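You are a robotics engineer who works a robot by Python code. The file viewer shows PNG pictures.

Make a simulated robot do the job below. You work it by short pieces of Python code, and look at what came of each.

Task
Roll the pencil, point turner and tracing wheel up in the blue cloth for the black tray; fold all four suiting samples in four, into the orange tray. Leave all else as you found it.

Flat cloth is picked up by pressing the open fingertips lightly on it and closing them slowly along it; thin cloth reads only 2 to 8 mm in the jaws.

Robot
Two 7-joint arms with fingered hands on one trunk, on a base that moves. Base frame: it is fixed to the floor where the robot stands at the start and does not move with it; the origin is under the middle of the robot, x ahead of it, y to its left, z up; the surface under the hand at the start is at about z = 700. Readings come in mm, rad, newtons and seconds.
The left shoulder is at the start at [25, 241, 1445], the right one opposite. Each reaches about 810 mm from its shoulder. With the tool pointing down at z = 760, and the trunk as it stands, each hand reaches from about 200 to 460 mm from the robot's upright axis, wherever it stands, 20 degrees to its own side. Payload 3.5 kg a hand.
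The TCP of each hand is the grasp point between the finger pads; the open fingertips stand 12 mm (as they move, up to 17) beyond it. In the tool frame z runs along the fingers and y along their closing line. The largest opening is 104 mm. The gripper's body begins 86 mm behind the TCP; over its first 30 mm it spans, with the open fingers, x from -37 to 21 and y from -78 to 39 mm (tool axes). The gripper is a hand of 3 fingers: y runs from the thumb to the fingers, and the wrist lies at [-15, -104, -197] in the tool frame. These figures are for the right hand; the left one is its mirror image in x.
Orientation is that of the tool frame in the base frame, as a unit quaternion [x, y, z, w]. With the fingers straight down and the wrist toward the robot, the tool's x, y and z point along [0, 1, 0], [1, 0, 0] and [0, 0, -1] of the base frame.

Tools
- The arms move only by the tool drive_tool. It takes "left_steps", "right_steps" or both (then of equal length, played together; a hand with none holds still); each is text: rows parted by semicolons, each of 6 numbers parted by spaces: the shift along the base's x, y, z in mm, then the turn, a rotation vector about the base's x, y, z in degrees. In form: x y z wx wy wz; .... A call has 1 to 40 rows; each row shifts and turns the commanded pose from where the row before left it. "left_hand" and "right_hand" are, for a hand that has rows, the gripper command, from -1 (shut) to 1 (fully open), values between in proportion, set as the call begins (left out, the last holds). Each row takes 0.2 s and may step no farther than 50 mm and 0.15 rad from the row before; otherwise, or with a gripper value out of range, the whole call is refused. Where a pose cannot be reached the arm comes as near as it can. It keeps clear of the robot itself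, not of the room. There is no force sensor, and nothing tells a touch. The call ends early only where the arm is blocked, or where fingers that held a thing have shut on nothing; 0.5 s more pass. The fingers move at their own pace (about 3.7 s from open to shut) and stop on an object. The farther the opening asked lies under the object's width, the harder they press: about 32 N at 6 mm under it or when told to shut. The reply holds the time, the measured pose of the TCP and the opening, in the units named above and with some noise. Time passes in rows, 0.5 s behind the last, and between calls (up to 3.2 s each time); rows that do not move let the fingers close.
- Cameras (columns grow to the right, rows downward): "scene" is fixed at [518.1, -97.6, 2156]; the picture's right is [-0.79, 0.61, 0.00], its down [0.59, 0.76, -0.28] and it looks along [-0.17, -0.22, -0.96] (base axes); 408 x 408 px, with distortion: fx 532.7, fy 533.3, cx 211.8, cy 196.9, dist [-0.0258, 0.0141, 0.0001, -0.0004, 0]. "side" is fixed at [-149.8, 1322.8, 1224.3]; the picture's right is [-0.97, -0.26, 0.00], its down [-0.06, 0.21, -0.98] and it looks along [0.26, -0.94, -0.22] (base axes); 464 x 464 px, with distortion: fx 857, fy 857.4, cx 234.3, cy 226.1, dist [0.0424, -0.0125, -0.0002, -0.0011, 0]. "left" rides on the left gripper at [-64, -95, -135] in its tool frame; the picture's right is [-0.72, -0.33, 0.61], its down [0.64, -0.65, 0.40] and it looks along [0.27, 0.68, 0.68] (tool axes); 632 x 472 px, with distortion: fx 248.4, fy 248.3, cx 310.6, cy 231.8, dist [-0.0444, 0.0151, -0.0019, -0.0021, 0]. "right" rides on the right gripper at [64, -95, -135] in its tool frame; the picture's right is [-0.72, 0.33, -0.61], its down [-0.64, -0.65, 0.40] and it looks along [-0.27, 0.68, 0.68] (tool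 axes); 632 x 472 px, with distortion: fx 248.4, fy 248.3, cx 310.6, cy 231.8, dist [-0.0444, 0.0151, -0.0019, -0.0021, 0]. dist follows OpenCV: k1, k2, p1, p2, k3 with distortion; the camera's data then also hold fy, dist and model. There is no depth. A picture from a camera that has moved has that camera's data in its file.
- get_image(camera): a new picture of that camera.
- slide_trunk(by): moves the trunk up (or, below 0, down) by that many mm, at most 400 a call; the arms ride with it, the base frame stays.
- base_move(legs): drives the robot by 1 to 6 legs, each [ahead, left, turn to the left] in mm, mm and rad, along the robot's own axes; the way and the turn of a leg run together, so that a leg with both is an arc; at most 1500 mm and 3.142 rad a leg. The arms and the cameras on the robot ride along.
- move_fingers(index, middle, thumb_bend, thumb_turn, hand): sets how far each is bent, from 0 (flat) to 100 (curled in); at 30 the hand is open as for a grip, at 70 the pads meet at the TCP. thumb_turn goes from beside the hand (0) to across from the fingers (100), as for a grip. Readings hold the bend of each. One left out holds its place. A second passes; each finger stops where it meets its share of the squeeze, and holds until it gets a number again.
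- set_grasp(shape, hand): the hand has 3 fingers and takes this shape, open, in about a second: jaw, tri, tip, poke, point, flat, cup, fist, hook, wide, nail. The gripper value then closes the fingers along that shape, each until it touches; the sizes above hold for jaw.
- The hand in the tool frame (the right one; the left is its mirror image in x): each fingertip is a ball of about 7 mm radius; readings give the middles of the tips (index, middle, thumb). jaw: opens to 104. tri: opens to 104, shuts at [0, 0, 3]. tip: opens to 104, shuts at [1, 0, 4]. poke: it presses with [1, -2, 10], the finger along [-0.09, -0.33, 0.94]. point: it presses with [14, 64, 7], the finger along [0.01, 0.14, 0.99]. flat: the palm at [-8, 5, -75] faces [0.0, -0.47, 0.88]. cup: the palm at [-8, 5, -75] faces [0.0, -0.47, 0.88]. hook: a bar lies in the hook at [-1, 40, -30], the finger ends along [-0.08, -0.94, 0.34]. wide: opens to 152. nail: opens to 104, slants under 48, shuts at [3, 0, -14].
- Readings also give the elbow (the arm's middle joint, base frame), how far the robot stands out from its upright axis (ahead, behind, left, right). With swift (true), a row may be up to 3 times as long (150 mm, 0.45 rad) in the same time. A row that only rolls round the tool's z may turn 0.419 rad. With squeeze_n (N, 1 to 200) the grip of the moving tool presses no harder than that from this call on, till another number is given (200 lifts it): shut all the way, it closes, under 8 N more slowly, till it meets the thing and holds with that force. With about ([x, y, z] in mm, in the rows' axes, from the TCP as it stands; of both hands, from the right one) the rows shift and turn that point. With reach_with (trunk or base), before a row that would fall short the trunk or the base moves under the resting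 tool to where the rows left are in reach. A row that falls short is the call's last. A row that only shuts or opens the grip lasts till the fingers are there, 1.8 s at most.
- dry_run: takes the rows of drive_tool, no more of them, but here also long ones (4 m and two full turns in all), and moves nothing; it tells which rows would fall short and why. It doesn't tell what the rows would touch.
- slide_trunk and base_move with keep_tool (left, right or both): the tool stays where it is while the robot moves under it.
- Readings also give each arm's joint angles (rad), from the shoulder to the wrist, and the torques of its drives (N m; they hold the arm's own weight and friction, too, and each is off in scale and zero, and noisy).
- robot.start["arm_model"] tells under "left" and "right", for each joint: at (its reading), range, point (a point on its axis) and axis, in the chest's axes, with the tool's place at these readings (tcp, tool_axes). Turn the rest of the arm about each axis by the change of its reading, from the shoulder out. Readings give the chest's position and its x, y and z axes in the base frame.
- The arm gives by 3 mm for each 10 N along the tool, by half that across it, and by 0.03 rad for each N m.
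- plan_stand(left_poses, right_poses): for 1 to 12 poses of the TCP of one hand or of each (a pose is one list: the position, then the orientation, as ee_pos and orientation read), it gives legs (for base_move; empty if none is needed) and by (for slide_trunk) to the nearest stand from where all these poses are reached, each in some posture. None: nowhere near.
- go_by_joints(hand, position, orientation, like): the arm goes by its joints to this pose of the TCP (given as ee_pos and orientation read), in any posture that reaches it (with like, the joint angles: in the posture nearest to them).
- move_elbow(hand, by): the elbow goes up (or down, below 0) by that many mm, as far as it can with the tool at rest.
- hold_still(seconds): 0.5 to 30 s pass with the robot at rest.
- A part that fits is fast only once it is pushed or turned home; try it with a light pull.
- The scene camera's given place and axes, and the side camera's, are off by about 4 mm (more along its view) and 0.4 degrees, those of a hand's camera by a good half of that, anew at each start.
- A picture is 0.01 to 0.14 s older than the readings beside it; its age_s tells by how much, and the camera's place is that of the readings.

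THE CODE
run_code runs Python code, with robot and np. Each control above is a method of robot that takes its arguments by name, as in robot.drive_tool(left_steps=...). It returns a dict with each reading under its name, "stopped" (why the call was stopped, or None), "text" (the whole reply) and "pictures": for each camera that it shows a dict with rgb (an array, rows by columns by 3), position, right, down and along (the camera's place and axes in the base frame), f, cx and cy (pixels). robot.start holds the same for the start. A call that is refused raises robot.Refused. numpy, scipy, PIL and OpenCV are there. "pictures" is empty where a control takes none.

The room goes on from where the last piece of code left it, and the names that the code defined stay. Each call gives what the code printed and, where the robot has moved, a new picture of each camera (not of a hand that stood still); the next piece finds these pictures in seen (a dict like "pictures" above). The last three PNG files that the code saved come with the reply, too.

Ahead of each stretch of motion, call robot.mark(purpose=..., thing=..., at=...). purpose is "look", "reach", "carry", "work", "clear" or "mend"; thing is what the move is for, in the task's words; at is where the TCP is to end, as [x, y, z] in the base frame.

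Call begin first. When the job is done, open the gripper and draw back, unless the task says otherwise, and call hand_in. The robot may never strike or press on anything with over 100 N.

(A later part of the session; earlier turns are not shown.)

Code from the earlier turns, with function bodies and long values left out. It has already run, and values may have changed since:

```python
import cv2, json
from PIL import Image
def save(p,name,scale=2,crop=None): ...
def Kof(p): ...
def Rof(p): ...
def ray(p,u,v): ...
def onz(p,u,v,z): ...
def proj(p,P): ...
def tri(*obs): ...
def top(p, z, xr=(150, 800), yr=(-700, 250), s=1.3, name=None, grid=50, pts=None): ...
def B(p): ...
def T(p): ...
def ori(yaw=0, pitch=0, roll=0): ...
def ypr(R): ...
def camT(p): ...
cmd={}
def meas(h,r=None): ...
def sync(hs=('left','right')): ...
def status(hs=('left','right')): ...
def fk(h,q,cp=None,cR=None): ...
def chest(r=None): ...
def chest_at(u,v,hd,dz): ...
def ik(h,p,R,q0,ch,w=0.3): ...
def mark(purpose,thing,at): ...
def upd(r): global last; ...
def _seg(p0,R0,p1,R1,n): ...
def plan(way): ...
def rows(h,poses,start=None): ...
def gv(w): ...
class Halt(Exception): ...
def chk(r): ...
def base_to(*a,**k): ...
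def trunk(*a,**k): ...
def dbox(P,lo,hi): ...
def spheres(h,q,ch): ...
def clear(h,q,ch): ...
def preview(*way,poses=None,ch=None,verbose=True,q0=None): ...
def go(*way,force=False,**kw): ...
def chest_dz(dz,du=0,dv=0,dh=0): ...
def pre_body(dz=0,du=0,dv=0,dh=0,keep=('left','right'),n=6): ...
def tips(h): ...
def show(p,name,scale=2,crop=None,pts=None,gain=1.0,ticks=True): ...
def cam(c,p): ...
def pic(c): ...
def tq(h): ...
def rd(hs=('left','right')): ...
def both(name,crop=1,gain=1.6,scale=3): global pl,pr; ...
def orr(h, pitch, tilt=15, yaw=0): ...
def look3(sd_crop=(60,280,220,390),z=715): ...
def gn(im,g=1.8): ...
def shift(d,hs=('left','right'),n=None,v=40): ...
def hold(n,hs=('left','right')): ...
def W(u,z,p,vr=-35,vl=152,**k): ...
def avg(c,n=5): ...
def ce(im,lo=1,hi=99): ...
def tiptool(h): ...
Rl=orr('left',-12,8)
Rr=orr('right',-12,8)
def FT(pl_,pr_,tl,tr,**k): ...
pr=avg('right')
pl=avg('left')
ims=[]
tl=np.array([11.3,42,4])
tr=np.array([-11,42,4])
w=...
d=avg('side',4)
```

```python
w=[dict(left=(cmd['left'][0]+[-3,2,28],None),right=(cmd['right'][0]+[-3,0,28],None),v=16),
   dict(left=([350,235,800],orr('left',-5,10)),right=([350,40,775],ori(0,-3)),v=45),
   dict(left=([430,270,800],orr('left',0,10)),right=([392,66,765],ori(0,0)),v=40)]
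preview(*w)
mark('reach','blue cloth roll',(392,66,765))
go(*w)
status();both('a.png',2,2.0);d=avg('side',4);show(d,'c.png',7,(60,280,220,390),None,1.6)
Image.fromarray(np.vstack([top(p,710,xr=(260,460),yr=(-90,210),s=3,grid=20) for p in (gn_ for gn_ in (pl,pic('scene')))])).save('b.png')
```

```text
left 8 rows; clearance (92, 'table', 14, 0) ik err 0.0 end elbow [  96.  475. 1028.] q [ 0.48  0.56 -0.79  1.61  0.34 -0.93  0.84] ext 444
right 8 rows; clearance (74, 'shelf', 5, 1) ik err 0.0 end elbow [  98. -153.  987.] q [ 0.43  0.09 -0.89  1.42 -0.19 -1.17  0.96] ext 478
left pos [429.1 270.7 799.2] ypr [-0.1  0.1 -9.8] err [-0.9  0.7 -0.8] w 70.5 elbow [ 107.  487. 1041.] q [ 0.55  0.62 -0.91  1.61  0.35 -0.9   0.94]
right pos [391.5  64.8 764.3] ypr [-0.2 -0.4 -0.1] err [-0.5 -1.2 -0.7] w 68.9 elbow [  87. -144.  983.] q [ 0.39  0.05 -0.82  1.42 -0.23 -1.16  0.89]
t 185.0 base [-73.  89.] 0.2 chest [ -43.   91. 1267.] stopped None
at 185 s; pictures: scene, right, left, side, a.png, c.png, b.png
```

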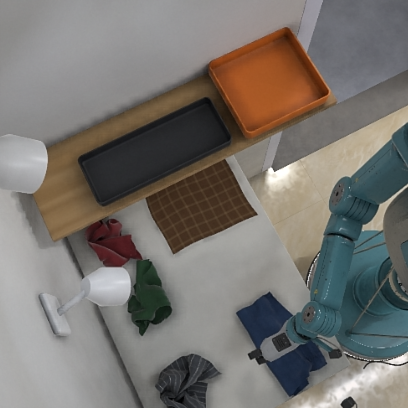

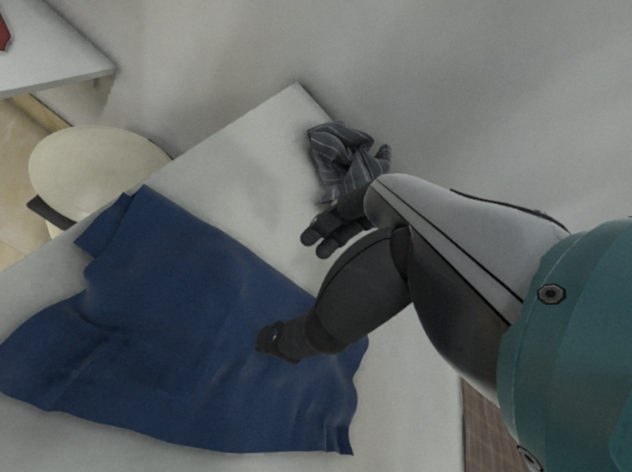

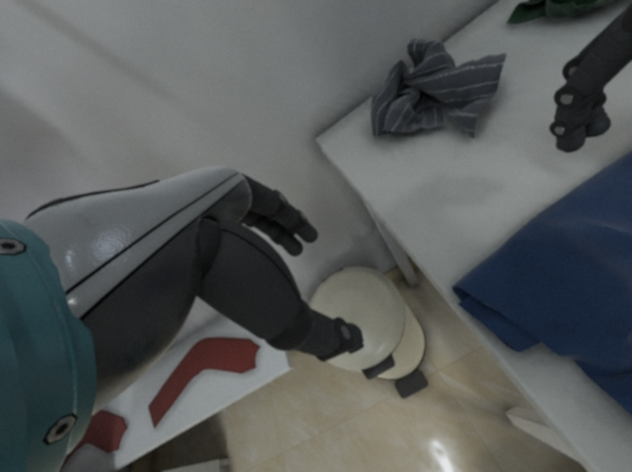

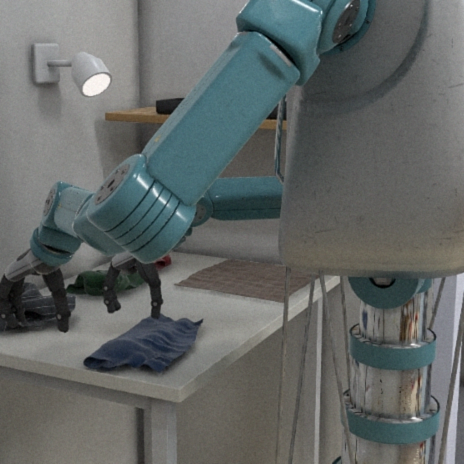

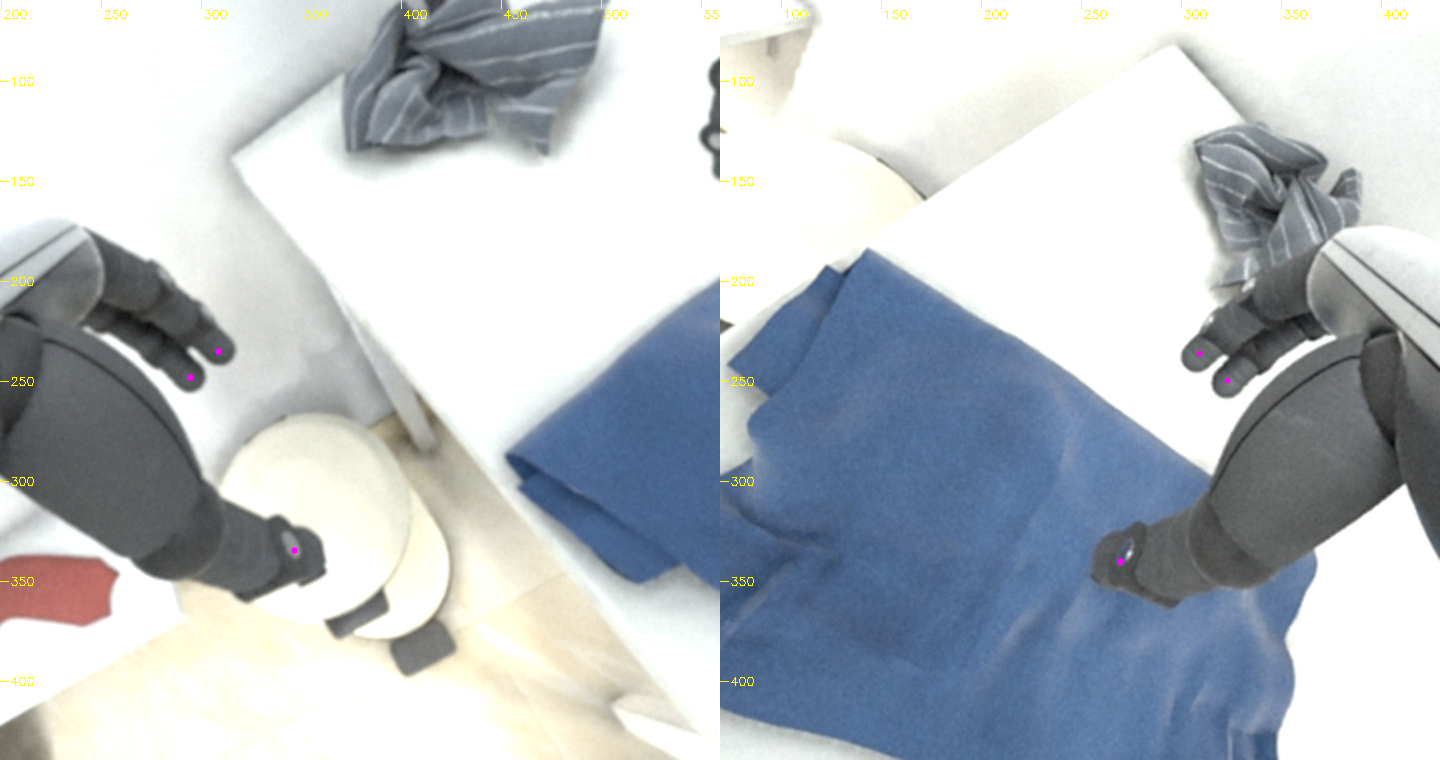

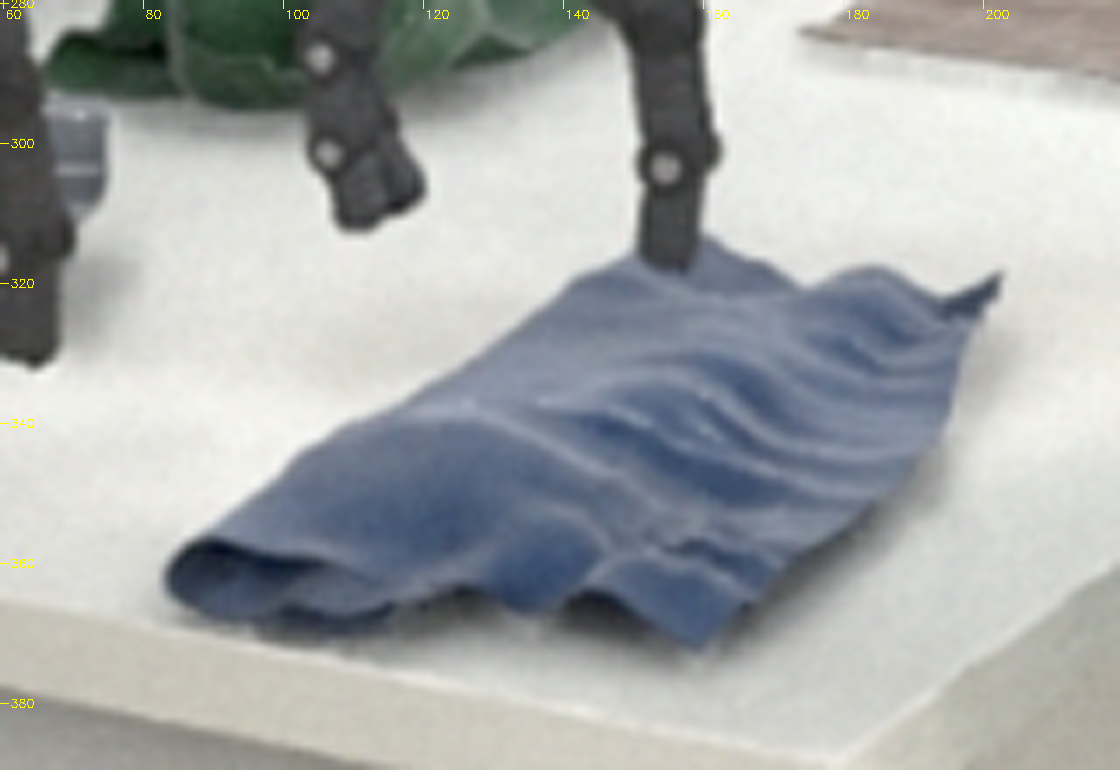

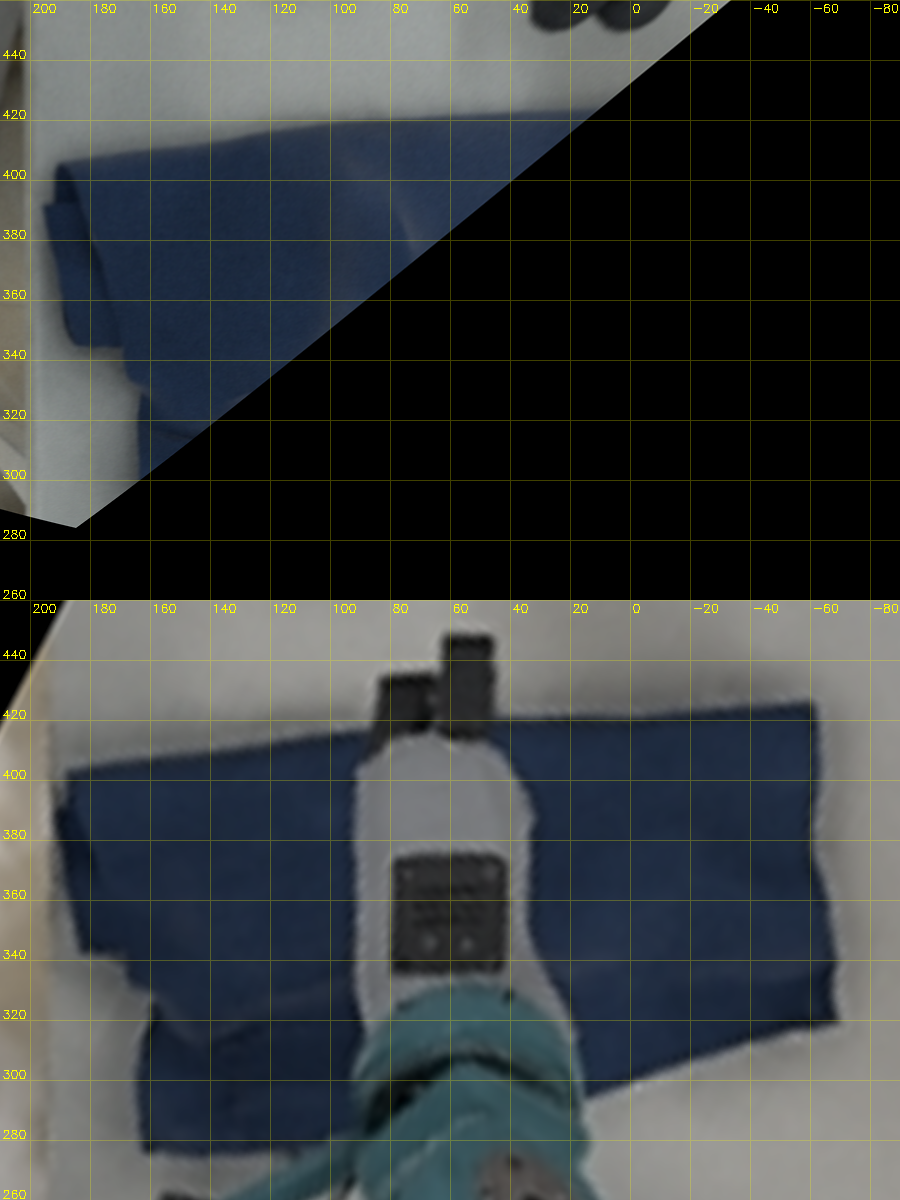

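```python
pr=avg('right',8)
im=top(pr,712,xr=(260,460),yr=(-90,210),s=4,grid=0)
im=ce(im)
for x in range(280,460,20): cv2.putText(im,str(x),(2,(460-x)*4),0,0.5,(255,0,0),1);cv2.line(im,(40,(460-x)*4),(55,(460-x)*4),(255,0,0),1)
for y in range(-80,210,20): cv2.putText(im,str(y),((210-y)*4,14),0,0.5,(255,0,0),1)
Image.fromarray(im).save('a.png')
```

```text
at 185 s; pictures: a.png
```

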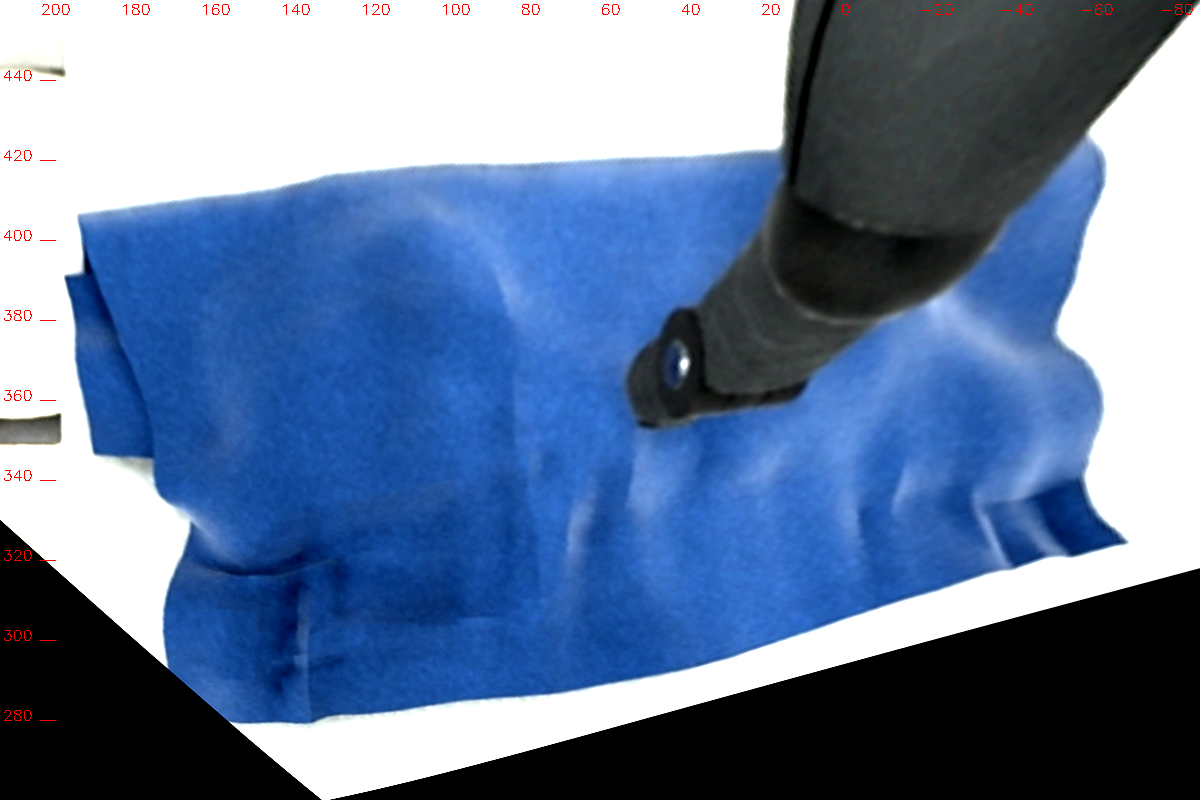

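```python
Rg=ori(4,0)
mark('reach','blue cloth roll',(388,68,714.5))
go(dict(right=([388,68,730],Rg),v=20),dict(right=([388,68,714.5],Rg),v=8),R=72)
go(dict(right=([383,68,714.3],Rg),n=5),R=44,squeeze_n=6)
status(['right']);print(tips('right').round(1));both('a.png',2,2.0);d=avg('side',4);show(d,'c.png',7,(60,280,220,390),None,1.6)
```

```text
right pos [382.9  67.4 713.7] ypr [ 4.1 -0.   0.3] err [-0.1 -0.6 -0.6] w 50.0 elbow [  82. -142.  981.] q [ 0.37  0.04 -0.84  1.25 -0.25 -0.96  0.9 ]
t 187.6 base [-73.  89.] 0.2 chest [ -43.   91. 1267.] stopped None
[[415.4  75.8 709.5]
 [416.5  58.9 709.5]
 [350.4  65.4 710.6]]
at 188 s; pictures: scene, right, side, a.png, c.png
```

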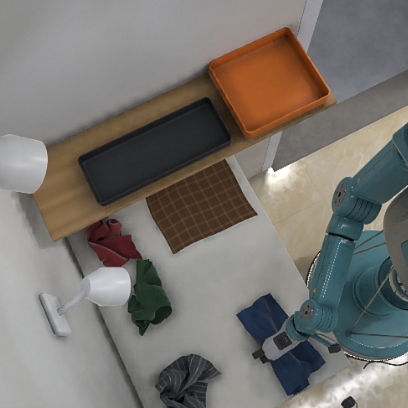

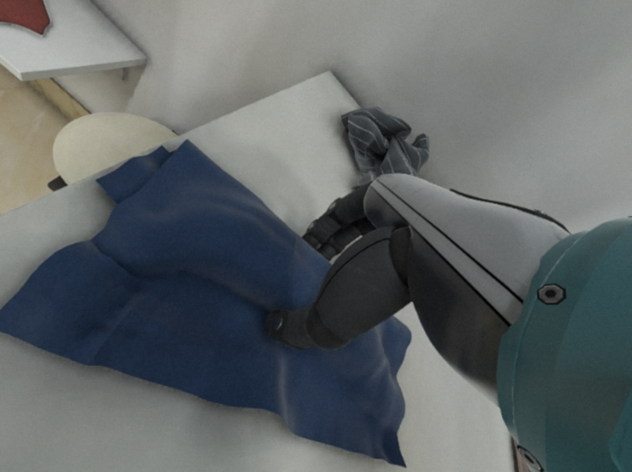

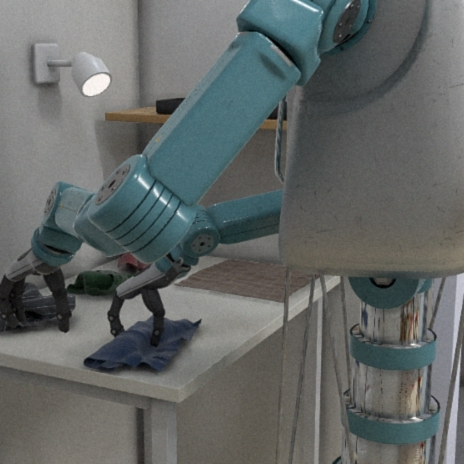

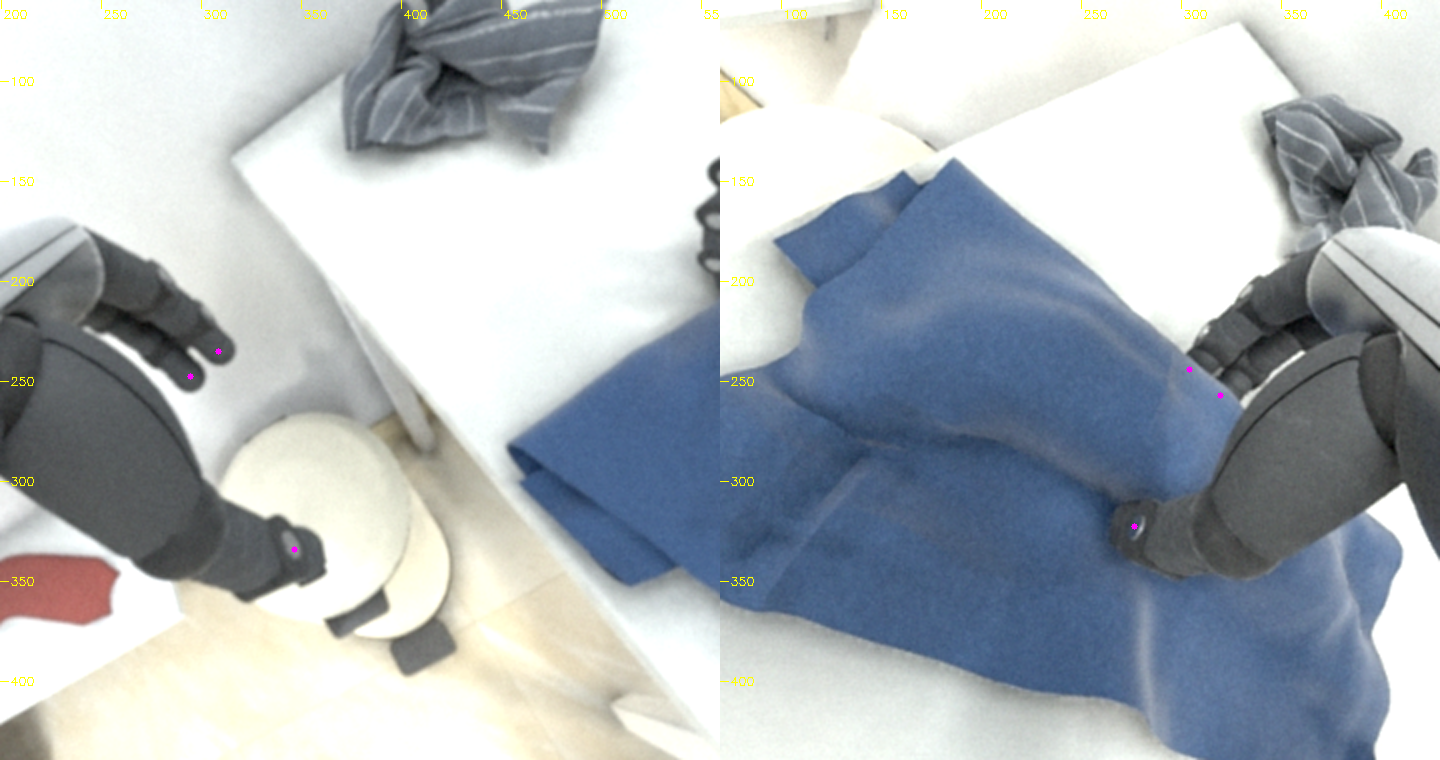

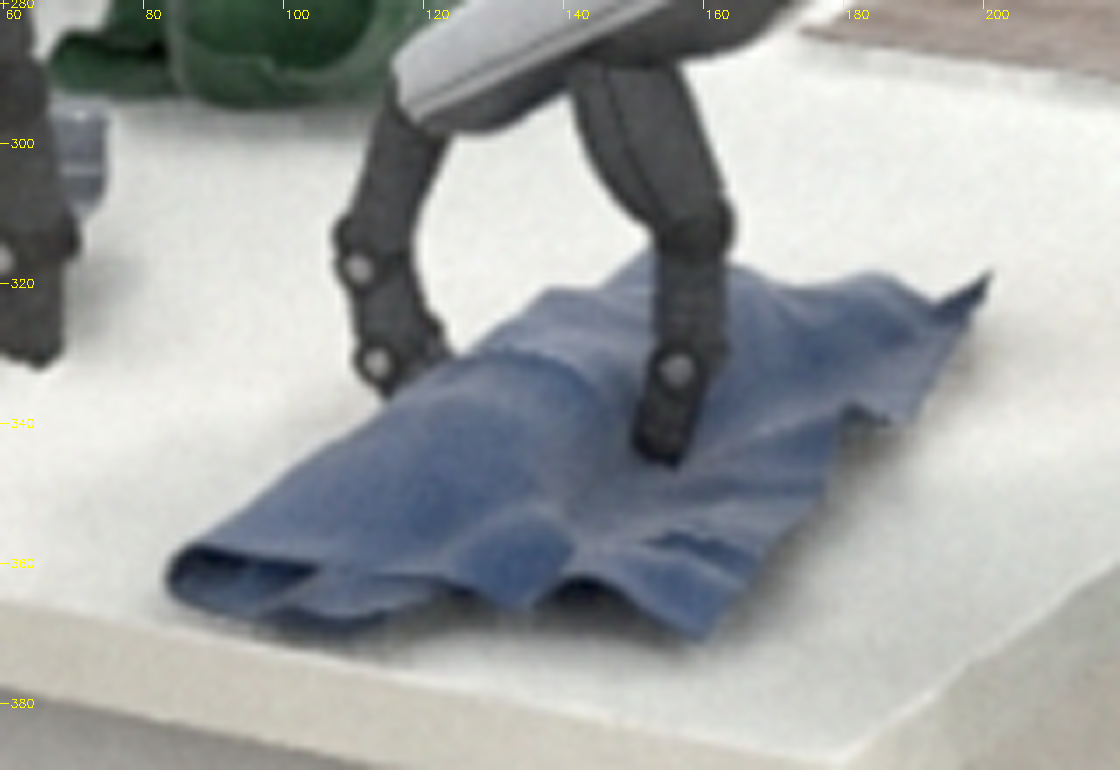

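```python
go(dict(right=([381,68,714.0],Rg),n=6),R=0,squeeze_n=6)
status(['right']);print(tips('right').round(1));both('a.png',2,2.0);d=avg('side',4);show(d,'c.png',7,(60,280,220,390),None,1.6)
```

```text
right pos [380.8  67.7 713.5] ypr [ 4.1 -0.1  0.2] err [-0.2 -0.3 -0.5] w 49.7 elbow [  81. -141.  980.] q [ 0.37  0.04 -0.84  1.25 -0.25 -0.96  0.9 ]
t 190.6 base [-73.  89.] 0.2 chest [ -43.   91. 1267.] stopped None
[[413.3  76.  709.3]
 [413.9  58.3 709.4]
 [348.3  65.7 710.5]]
at 191 s; pictures: scene, side, a.png, c.png
```

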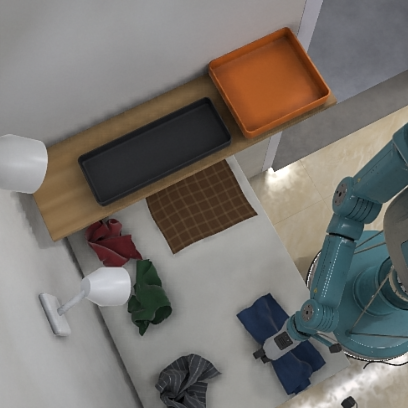

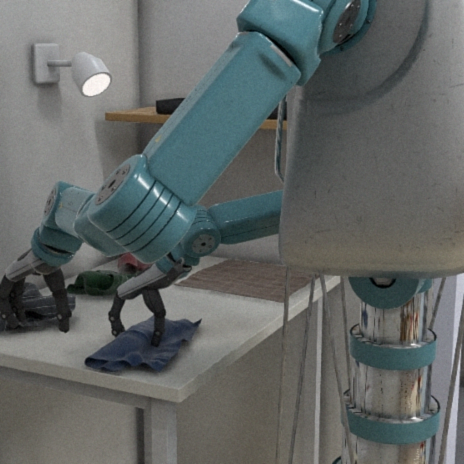

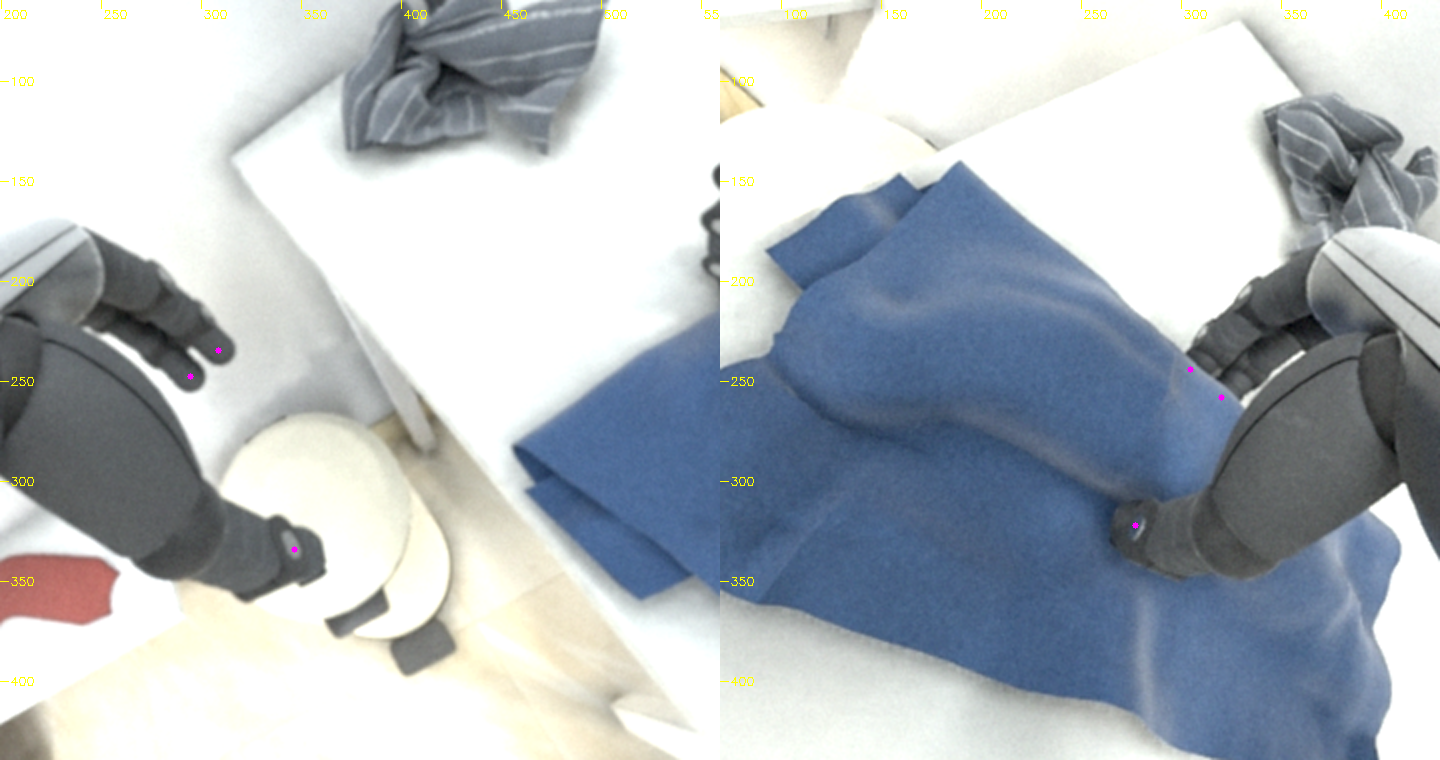

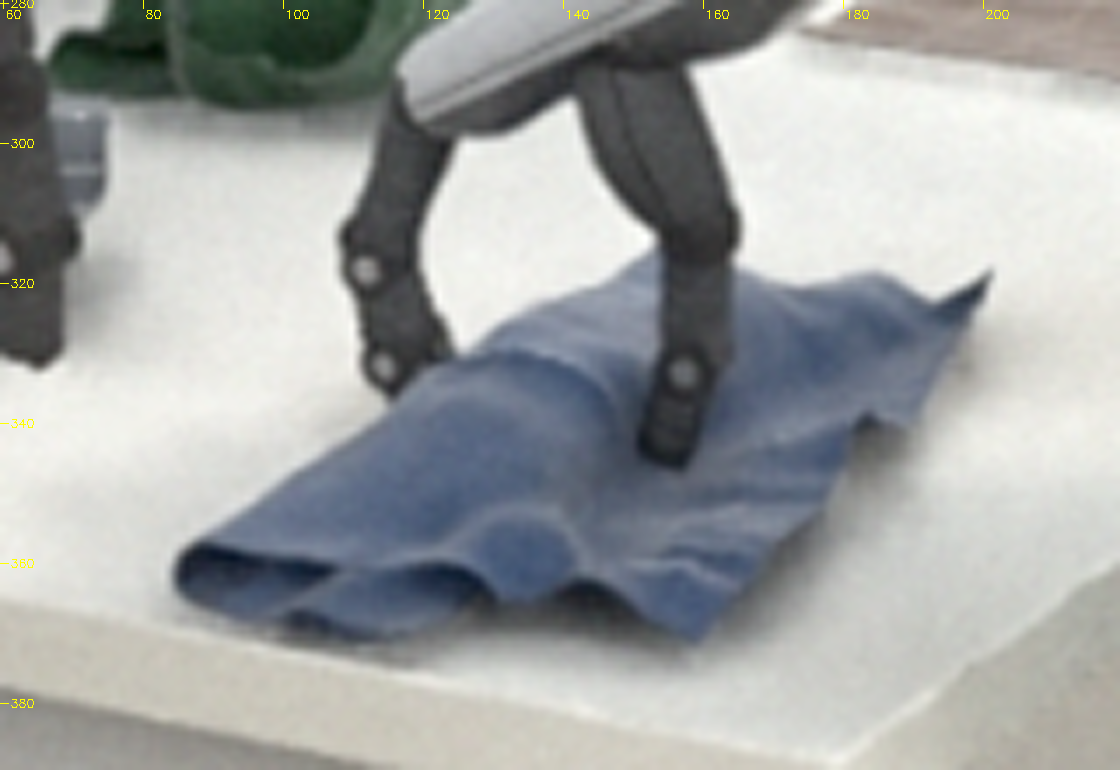

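```python
mark('work','blue cloth roll',(384,66,728))
go(dict(right=([382,68,726],ori(4,4)),n=5))
status(['right']);print(tips('right').round(1));both('a.png',2,2.0);d=avg('side',4);show(d,'c.png',7,(60,280,220,390),None,1.6)
```

```text
right pos [381.3  67.3 725. ] ypr [4.  3.7 0. ] err [-0.7 -0.7 -1. ] w 41.6 elbow [  71. -147.  977.] q [ 0.33  0.06 -0.84  1.32 -0.33 -0.96  0.94]
t 192.7 base [-73.  89.] 0.2 chest [ -43.   91. 1267.] stopped None
[[409.9  75.5 722.4]
 [410.7  57.2 723.1]
 [353.6  65.6 720. ]]
at 193 s; pictures: scene, right, side, a.png, c.png
```

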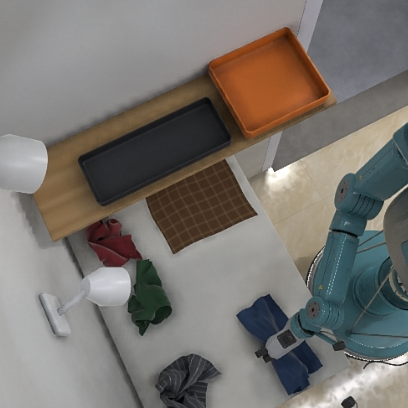

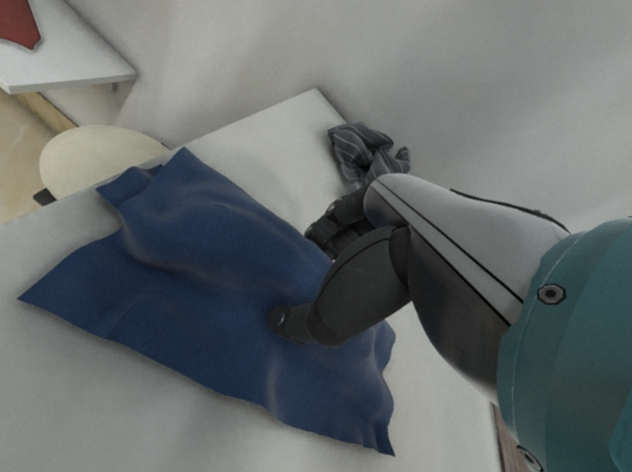

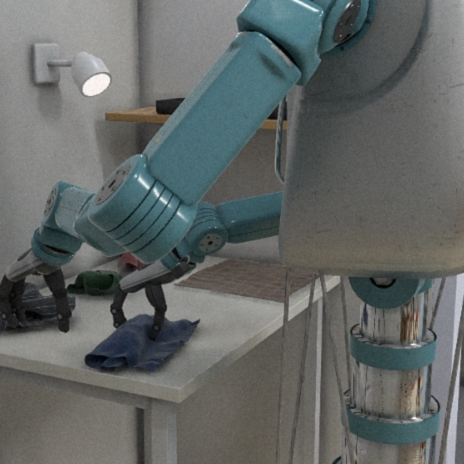

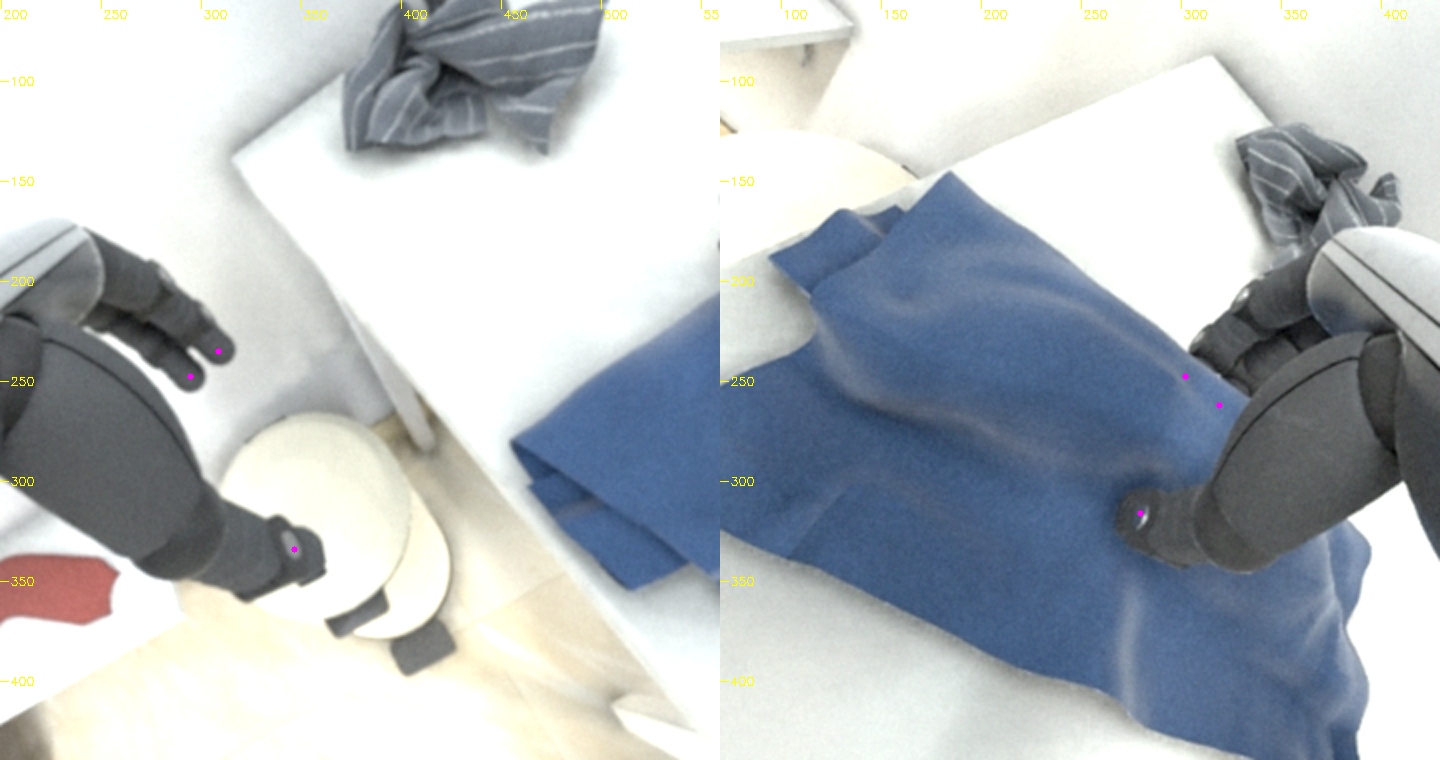

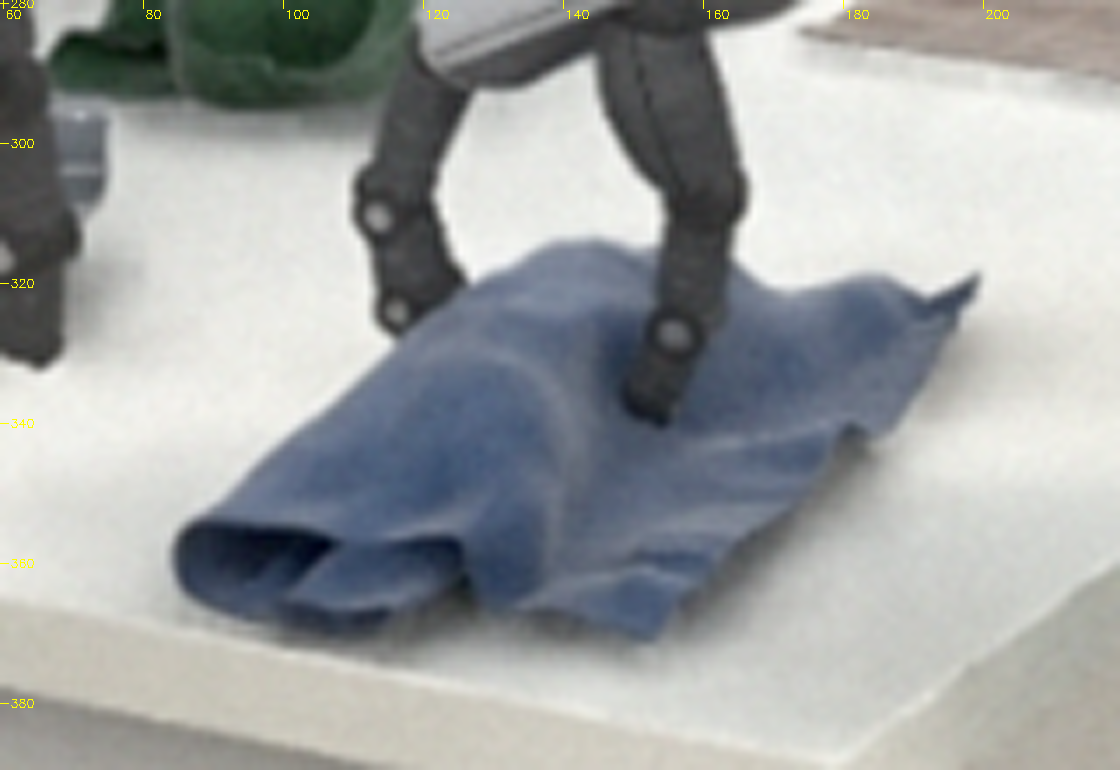

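```python
mark('work','blue cloth roll',(392,62,750))
go(dict(right=([392,62,750],ori(3,2)),n=6))
status(['right']);print(tips('right').round(1));both('a.png',2,2.0);d=avg('side',4);show(d,'c.png',7,(60,280,220,390),None,1.6)
```

```text
!! t: 194.5
left_ee_pos: [470.2, 189.0, 799.1]
left_orientation: [0.765, 0.638, -0.065, 0.055]
left_width: 70.5
left_shape: jaw
left_bend: [43.0, 43.0, 43.0, 99.0]
left_fingertips: [[-5.5, 41.6, 3.3], [11.4, 42.1, 4.3], [0.0, -42.4, 3.0]]
left_joint angles: [0.543, 0.618, -0.908, 1.613, 0.344, -0.902, 0.942]
left_joint torques: [9.06, 2.61, 3.95, 3.97, -0.24, 0.46, 0.06]
left_elbow: [192.0, 461.0, 1041.0]
right_ee_pos: [395.1, -8.8, 746.2]
right_orientation: [0.751, 0.66, 0.015, 0.013]
right_width: 22.4
right_shape: jaw
right_bend: [61.0, 61.0, 62.0, 100.0]
right_fingertips: [[6.1, 18.8, 4.4], [-
left pos [428.4 270.8 799.1] ypr [ 0.1  0.1 -9.8] err [-1.6  0.8 -0.9] w 70.5 elbow [ 106.  488. 1041.] q [ 0.54  0.62 -0.91  1.61  0.34 -0.9   0.94]
right pos [390.2  62.7 746.2] ypr [3.  2.3 0.3] err [-1.8  0.7 -3.8] w 22.4 elbow [  81. -153.  981.] q [ 0.37  0.08 -0.84  1.38 -0.26 -1.04  0.91]
t 194.5 base [-73.  89.] 0.2 chest [ -43.   91. 1267.] stopped stopped in row 6 (right hand): the held thing left the tool; the commanded pose is now the measured one
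Traceback (most recent call last):
  File "code78", line 2, in <module>
    go(dict(right=([392,62,750],ori(3,2)),n=6))
    ~~^^^^^^^^^^^^^^^^^^^^^^^^^^^^^^^^^^^^^^^^^
  File "code7", line 44, in go
    if r['stopped'] or 'fell short' in r['text'] or 'falls short' in r['text']: raise Halt(r['stopped'] or 'short')
                                                                                ^^^^^^^^^^^^^^^^^^^^^^^^^^^^^^^^^^^
Halt: stopped in row 6 (right hand): the held thing left the tool; the commanded pose is now the measured one
at 194 s; pictures: scene, right, side
```

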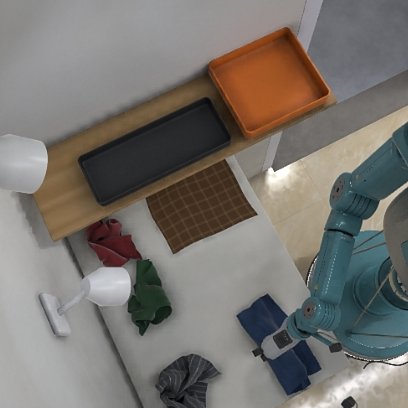

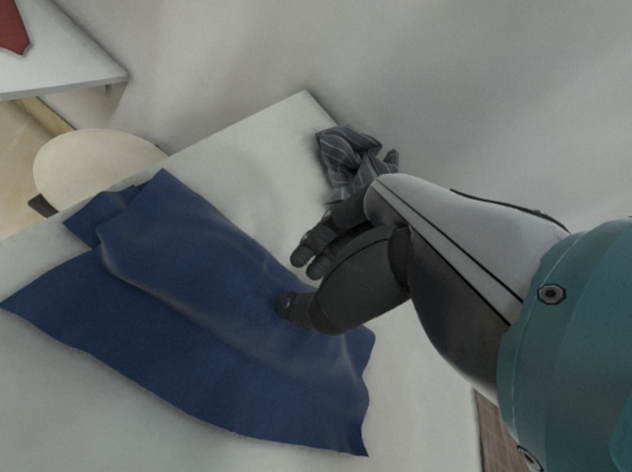

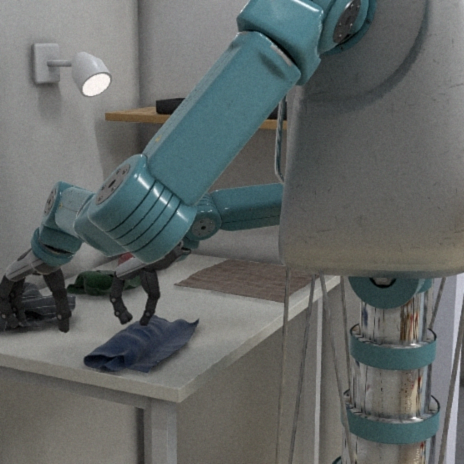

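```python
sync();status(['right'])
def topg(p,z,xr,yr,s=4,enh=True):
    im=top(p,z,xr=xr,yr=yr,s=s,grid=0)
    im=ce(im) if enh is True else (gn(im,enh) if enh else im)
    im=np.ascontiguousarray(im)
    for x in range(int(np.ceil(xr[0]/20))*20,int(xr[1]),20): r=int((xr[1]-x)*s);cv2.putText(im,str(x),(2,r+4),0,0.45,(255,0,0),1);cv2.line(im,(36,r),(46,r),(255,0,0),1)
    for y in range(int(np.ceil(yr[0]/20))*20,int(yr[1]),20): c=int((yr[1]-y)*s);cv2.putText(im,str(y),(c-12,14),0,0.4,(255,0,0),1);cv2.line(im,(c,18),(c,28),(255,0,0),1)
    return im
pr=avg('right',6)
Image.fromarray(topg(pr,712,(260,460),(-90,210))).save('a.png')
d=avg('side',6);show(d,'c.png',8,(70,300,210,385),None,1.8)
pl=avg('left',6);show(pl,'b.png',4,(420,130,632,440),None,2.5)
```

```text
right pos [390.2  62.7 746.2] ypr [3.  2.3 0.3] err [0. 0. 0.] w 22.4 elbow [  81. -153.  981.] q [ 0.37  0.08 -0.84  1.38 -0.26 -1.04  0.91]
t 194.5 base [-73.  89.] 0.2 chest [ -43.   91. 1267.] stopped stopped in row 6 (right hand): the held thing left the tool; the commanded pose is now the measured one
at 195 s; pictures: a.png, c.png, b.png
```

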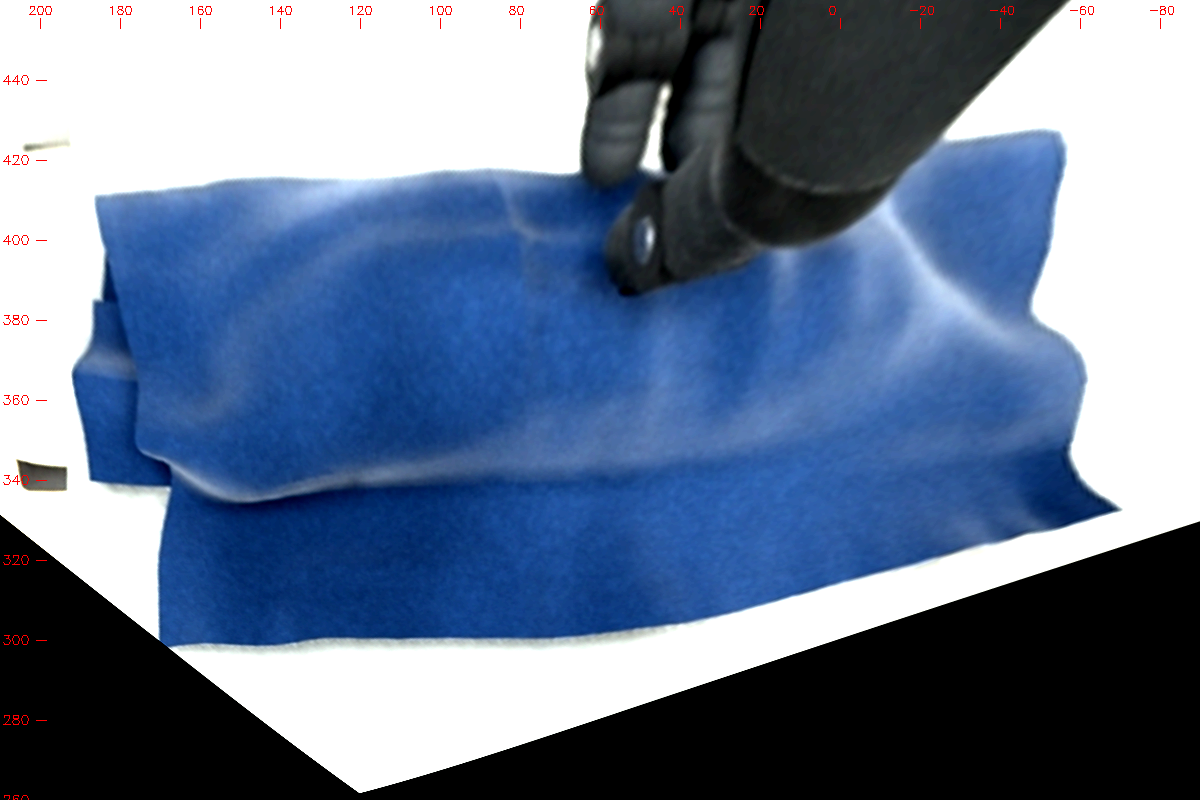

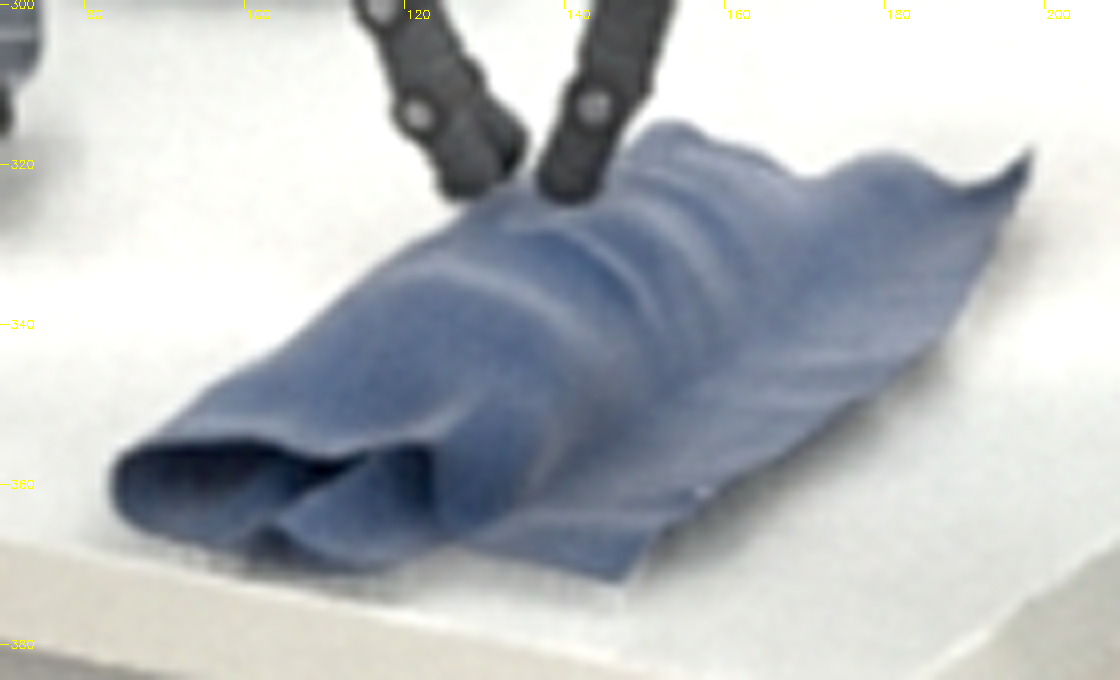

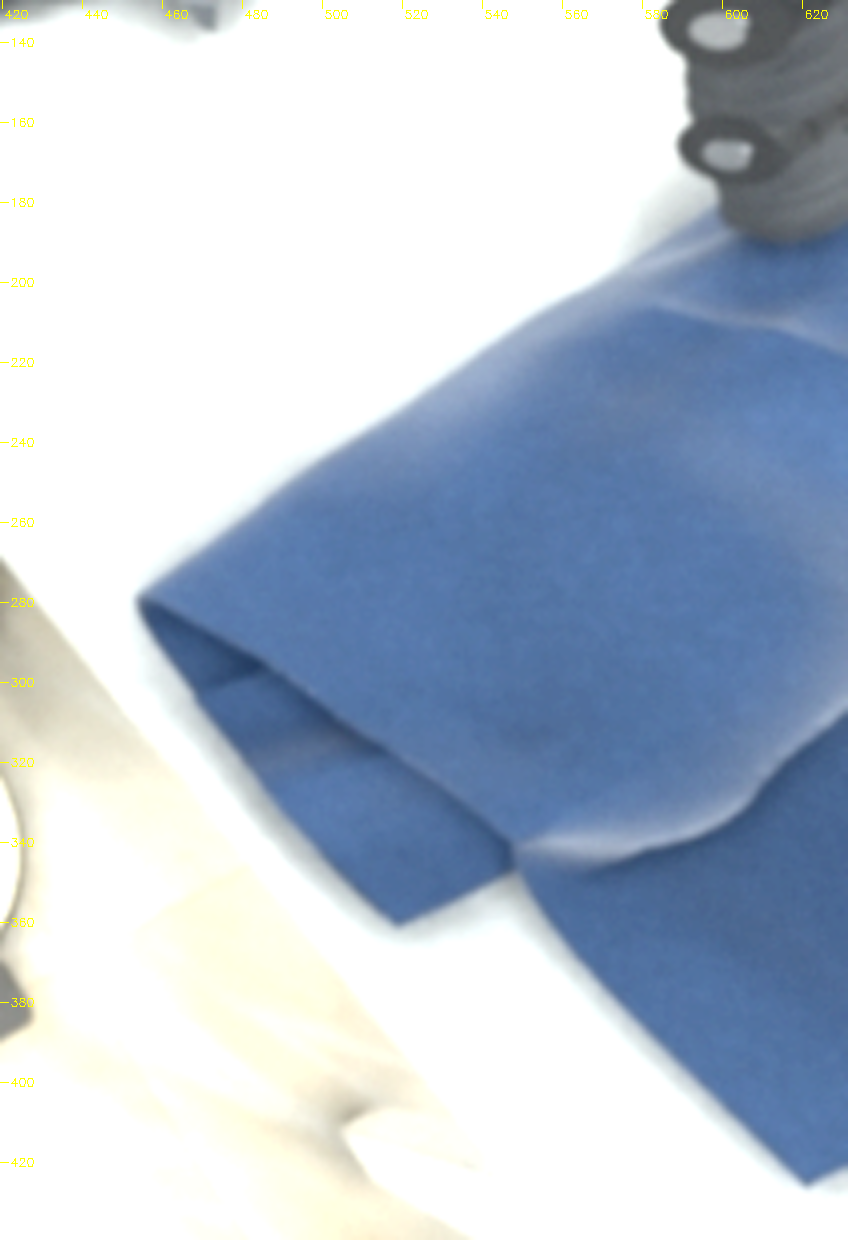

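```python
Rl=orr('left',-12,13);Rr=orr('right',-12,13)
tl=np.array([11.3,27,4.3]);tr=np.array([-11,27,4.3])   # middle fingertips at opening 40
w=[dict(right=([385,40,775],None),left=([400,245,795],None),v=30),FT((325,150,745),(335,-8,745),tl,tr,v=35),FT((320,142,720),(331,-8,720),tl,tr,v=20)]
preview(*w,FT((320,142,707),(331,-8,707),tl,tr),FT((270,142,707),(285,-8,707),tl,tr))
mark('mend','blue cloth roll',w[-1]['right'][0])
go(*w,L=40,R=40)
status();print(tips('left').round(1),tips('right').round(1));both('a.png',2,2.0);d=avg('side',4);show(d,'c.png',7,(60,280,220,390),None,1.6)
```

```text
left 12 rows; clearance (70, 'table', 14, 9) ik err 0.0 end elbow [ 43. 426. 986.] q [ 0.28  0.4  -1.11  1.72  0.02 -1.09  1.27] ext 422
right 12 rows; clearance (46, 'shelf', 5, 6) ik err 0.0 end elbow [  -4. -244.  978.] q [ 0.07  0.38 -0.76  1.76  0.07 -1.04  0.94] ext 415
left pos [294.4 131.4 732.4] ypr [ -0.2 -11.7 -13.1] err [-0.6 -0.6  0.2] w 40.5 elbow [ 67. 413. 987.] q [ 0.35  0.35 -1.03  1.64  0.12 -1.09  1.15]
right pos [305.8   2.  731.9] ypr [  0.2 -12.   13. ] err [-0.2  0.3 -0.2] w 37.8 elbow [  23. -226.  975.] q [ 0.16  0.31 -0.68  1.68  0.14 -1.08  0.82]
t 197.4 base [-73.  89.] 0.2 chest [ -43.   91. 1267.] stopped None
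[[320.  125.4 724.7]
 [319.6 141.5 720.2]
 [266.3 130.5 734.6]] [[331.4   8.6 724.3]
 [330.8  -7.9 719.8]
 [278.    2.7 734.4]]
at 197 s; pictures: scene, right, left, side, a.png, c.png
```

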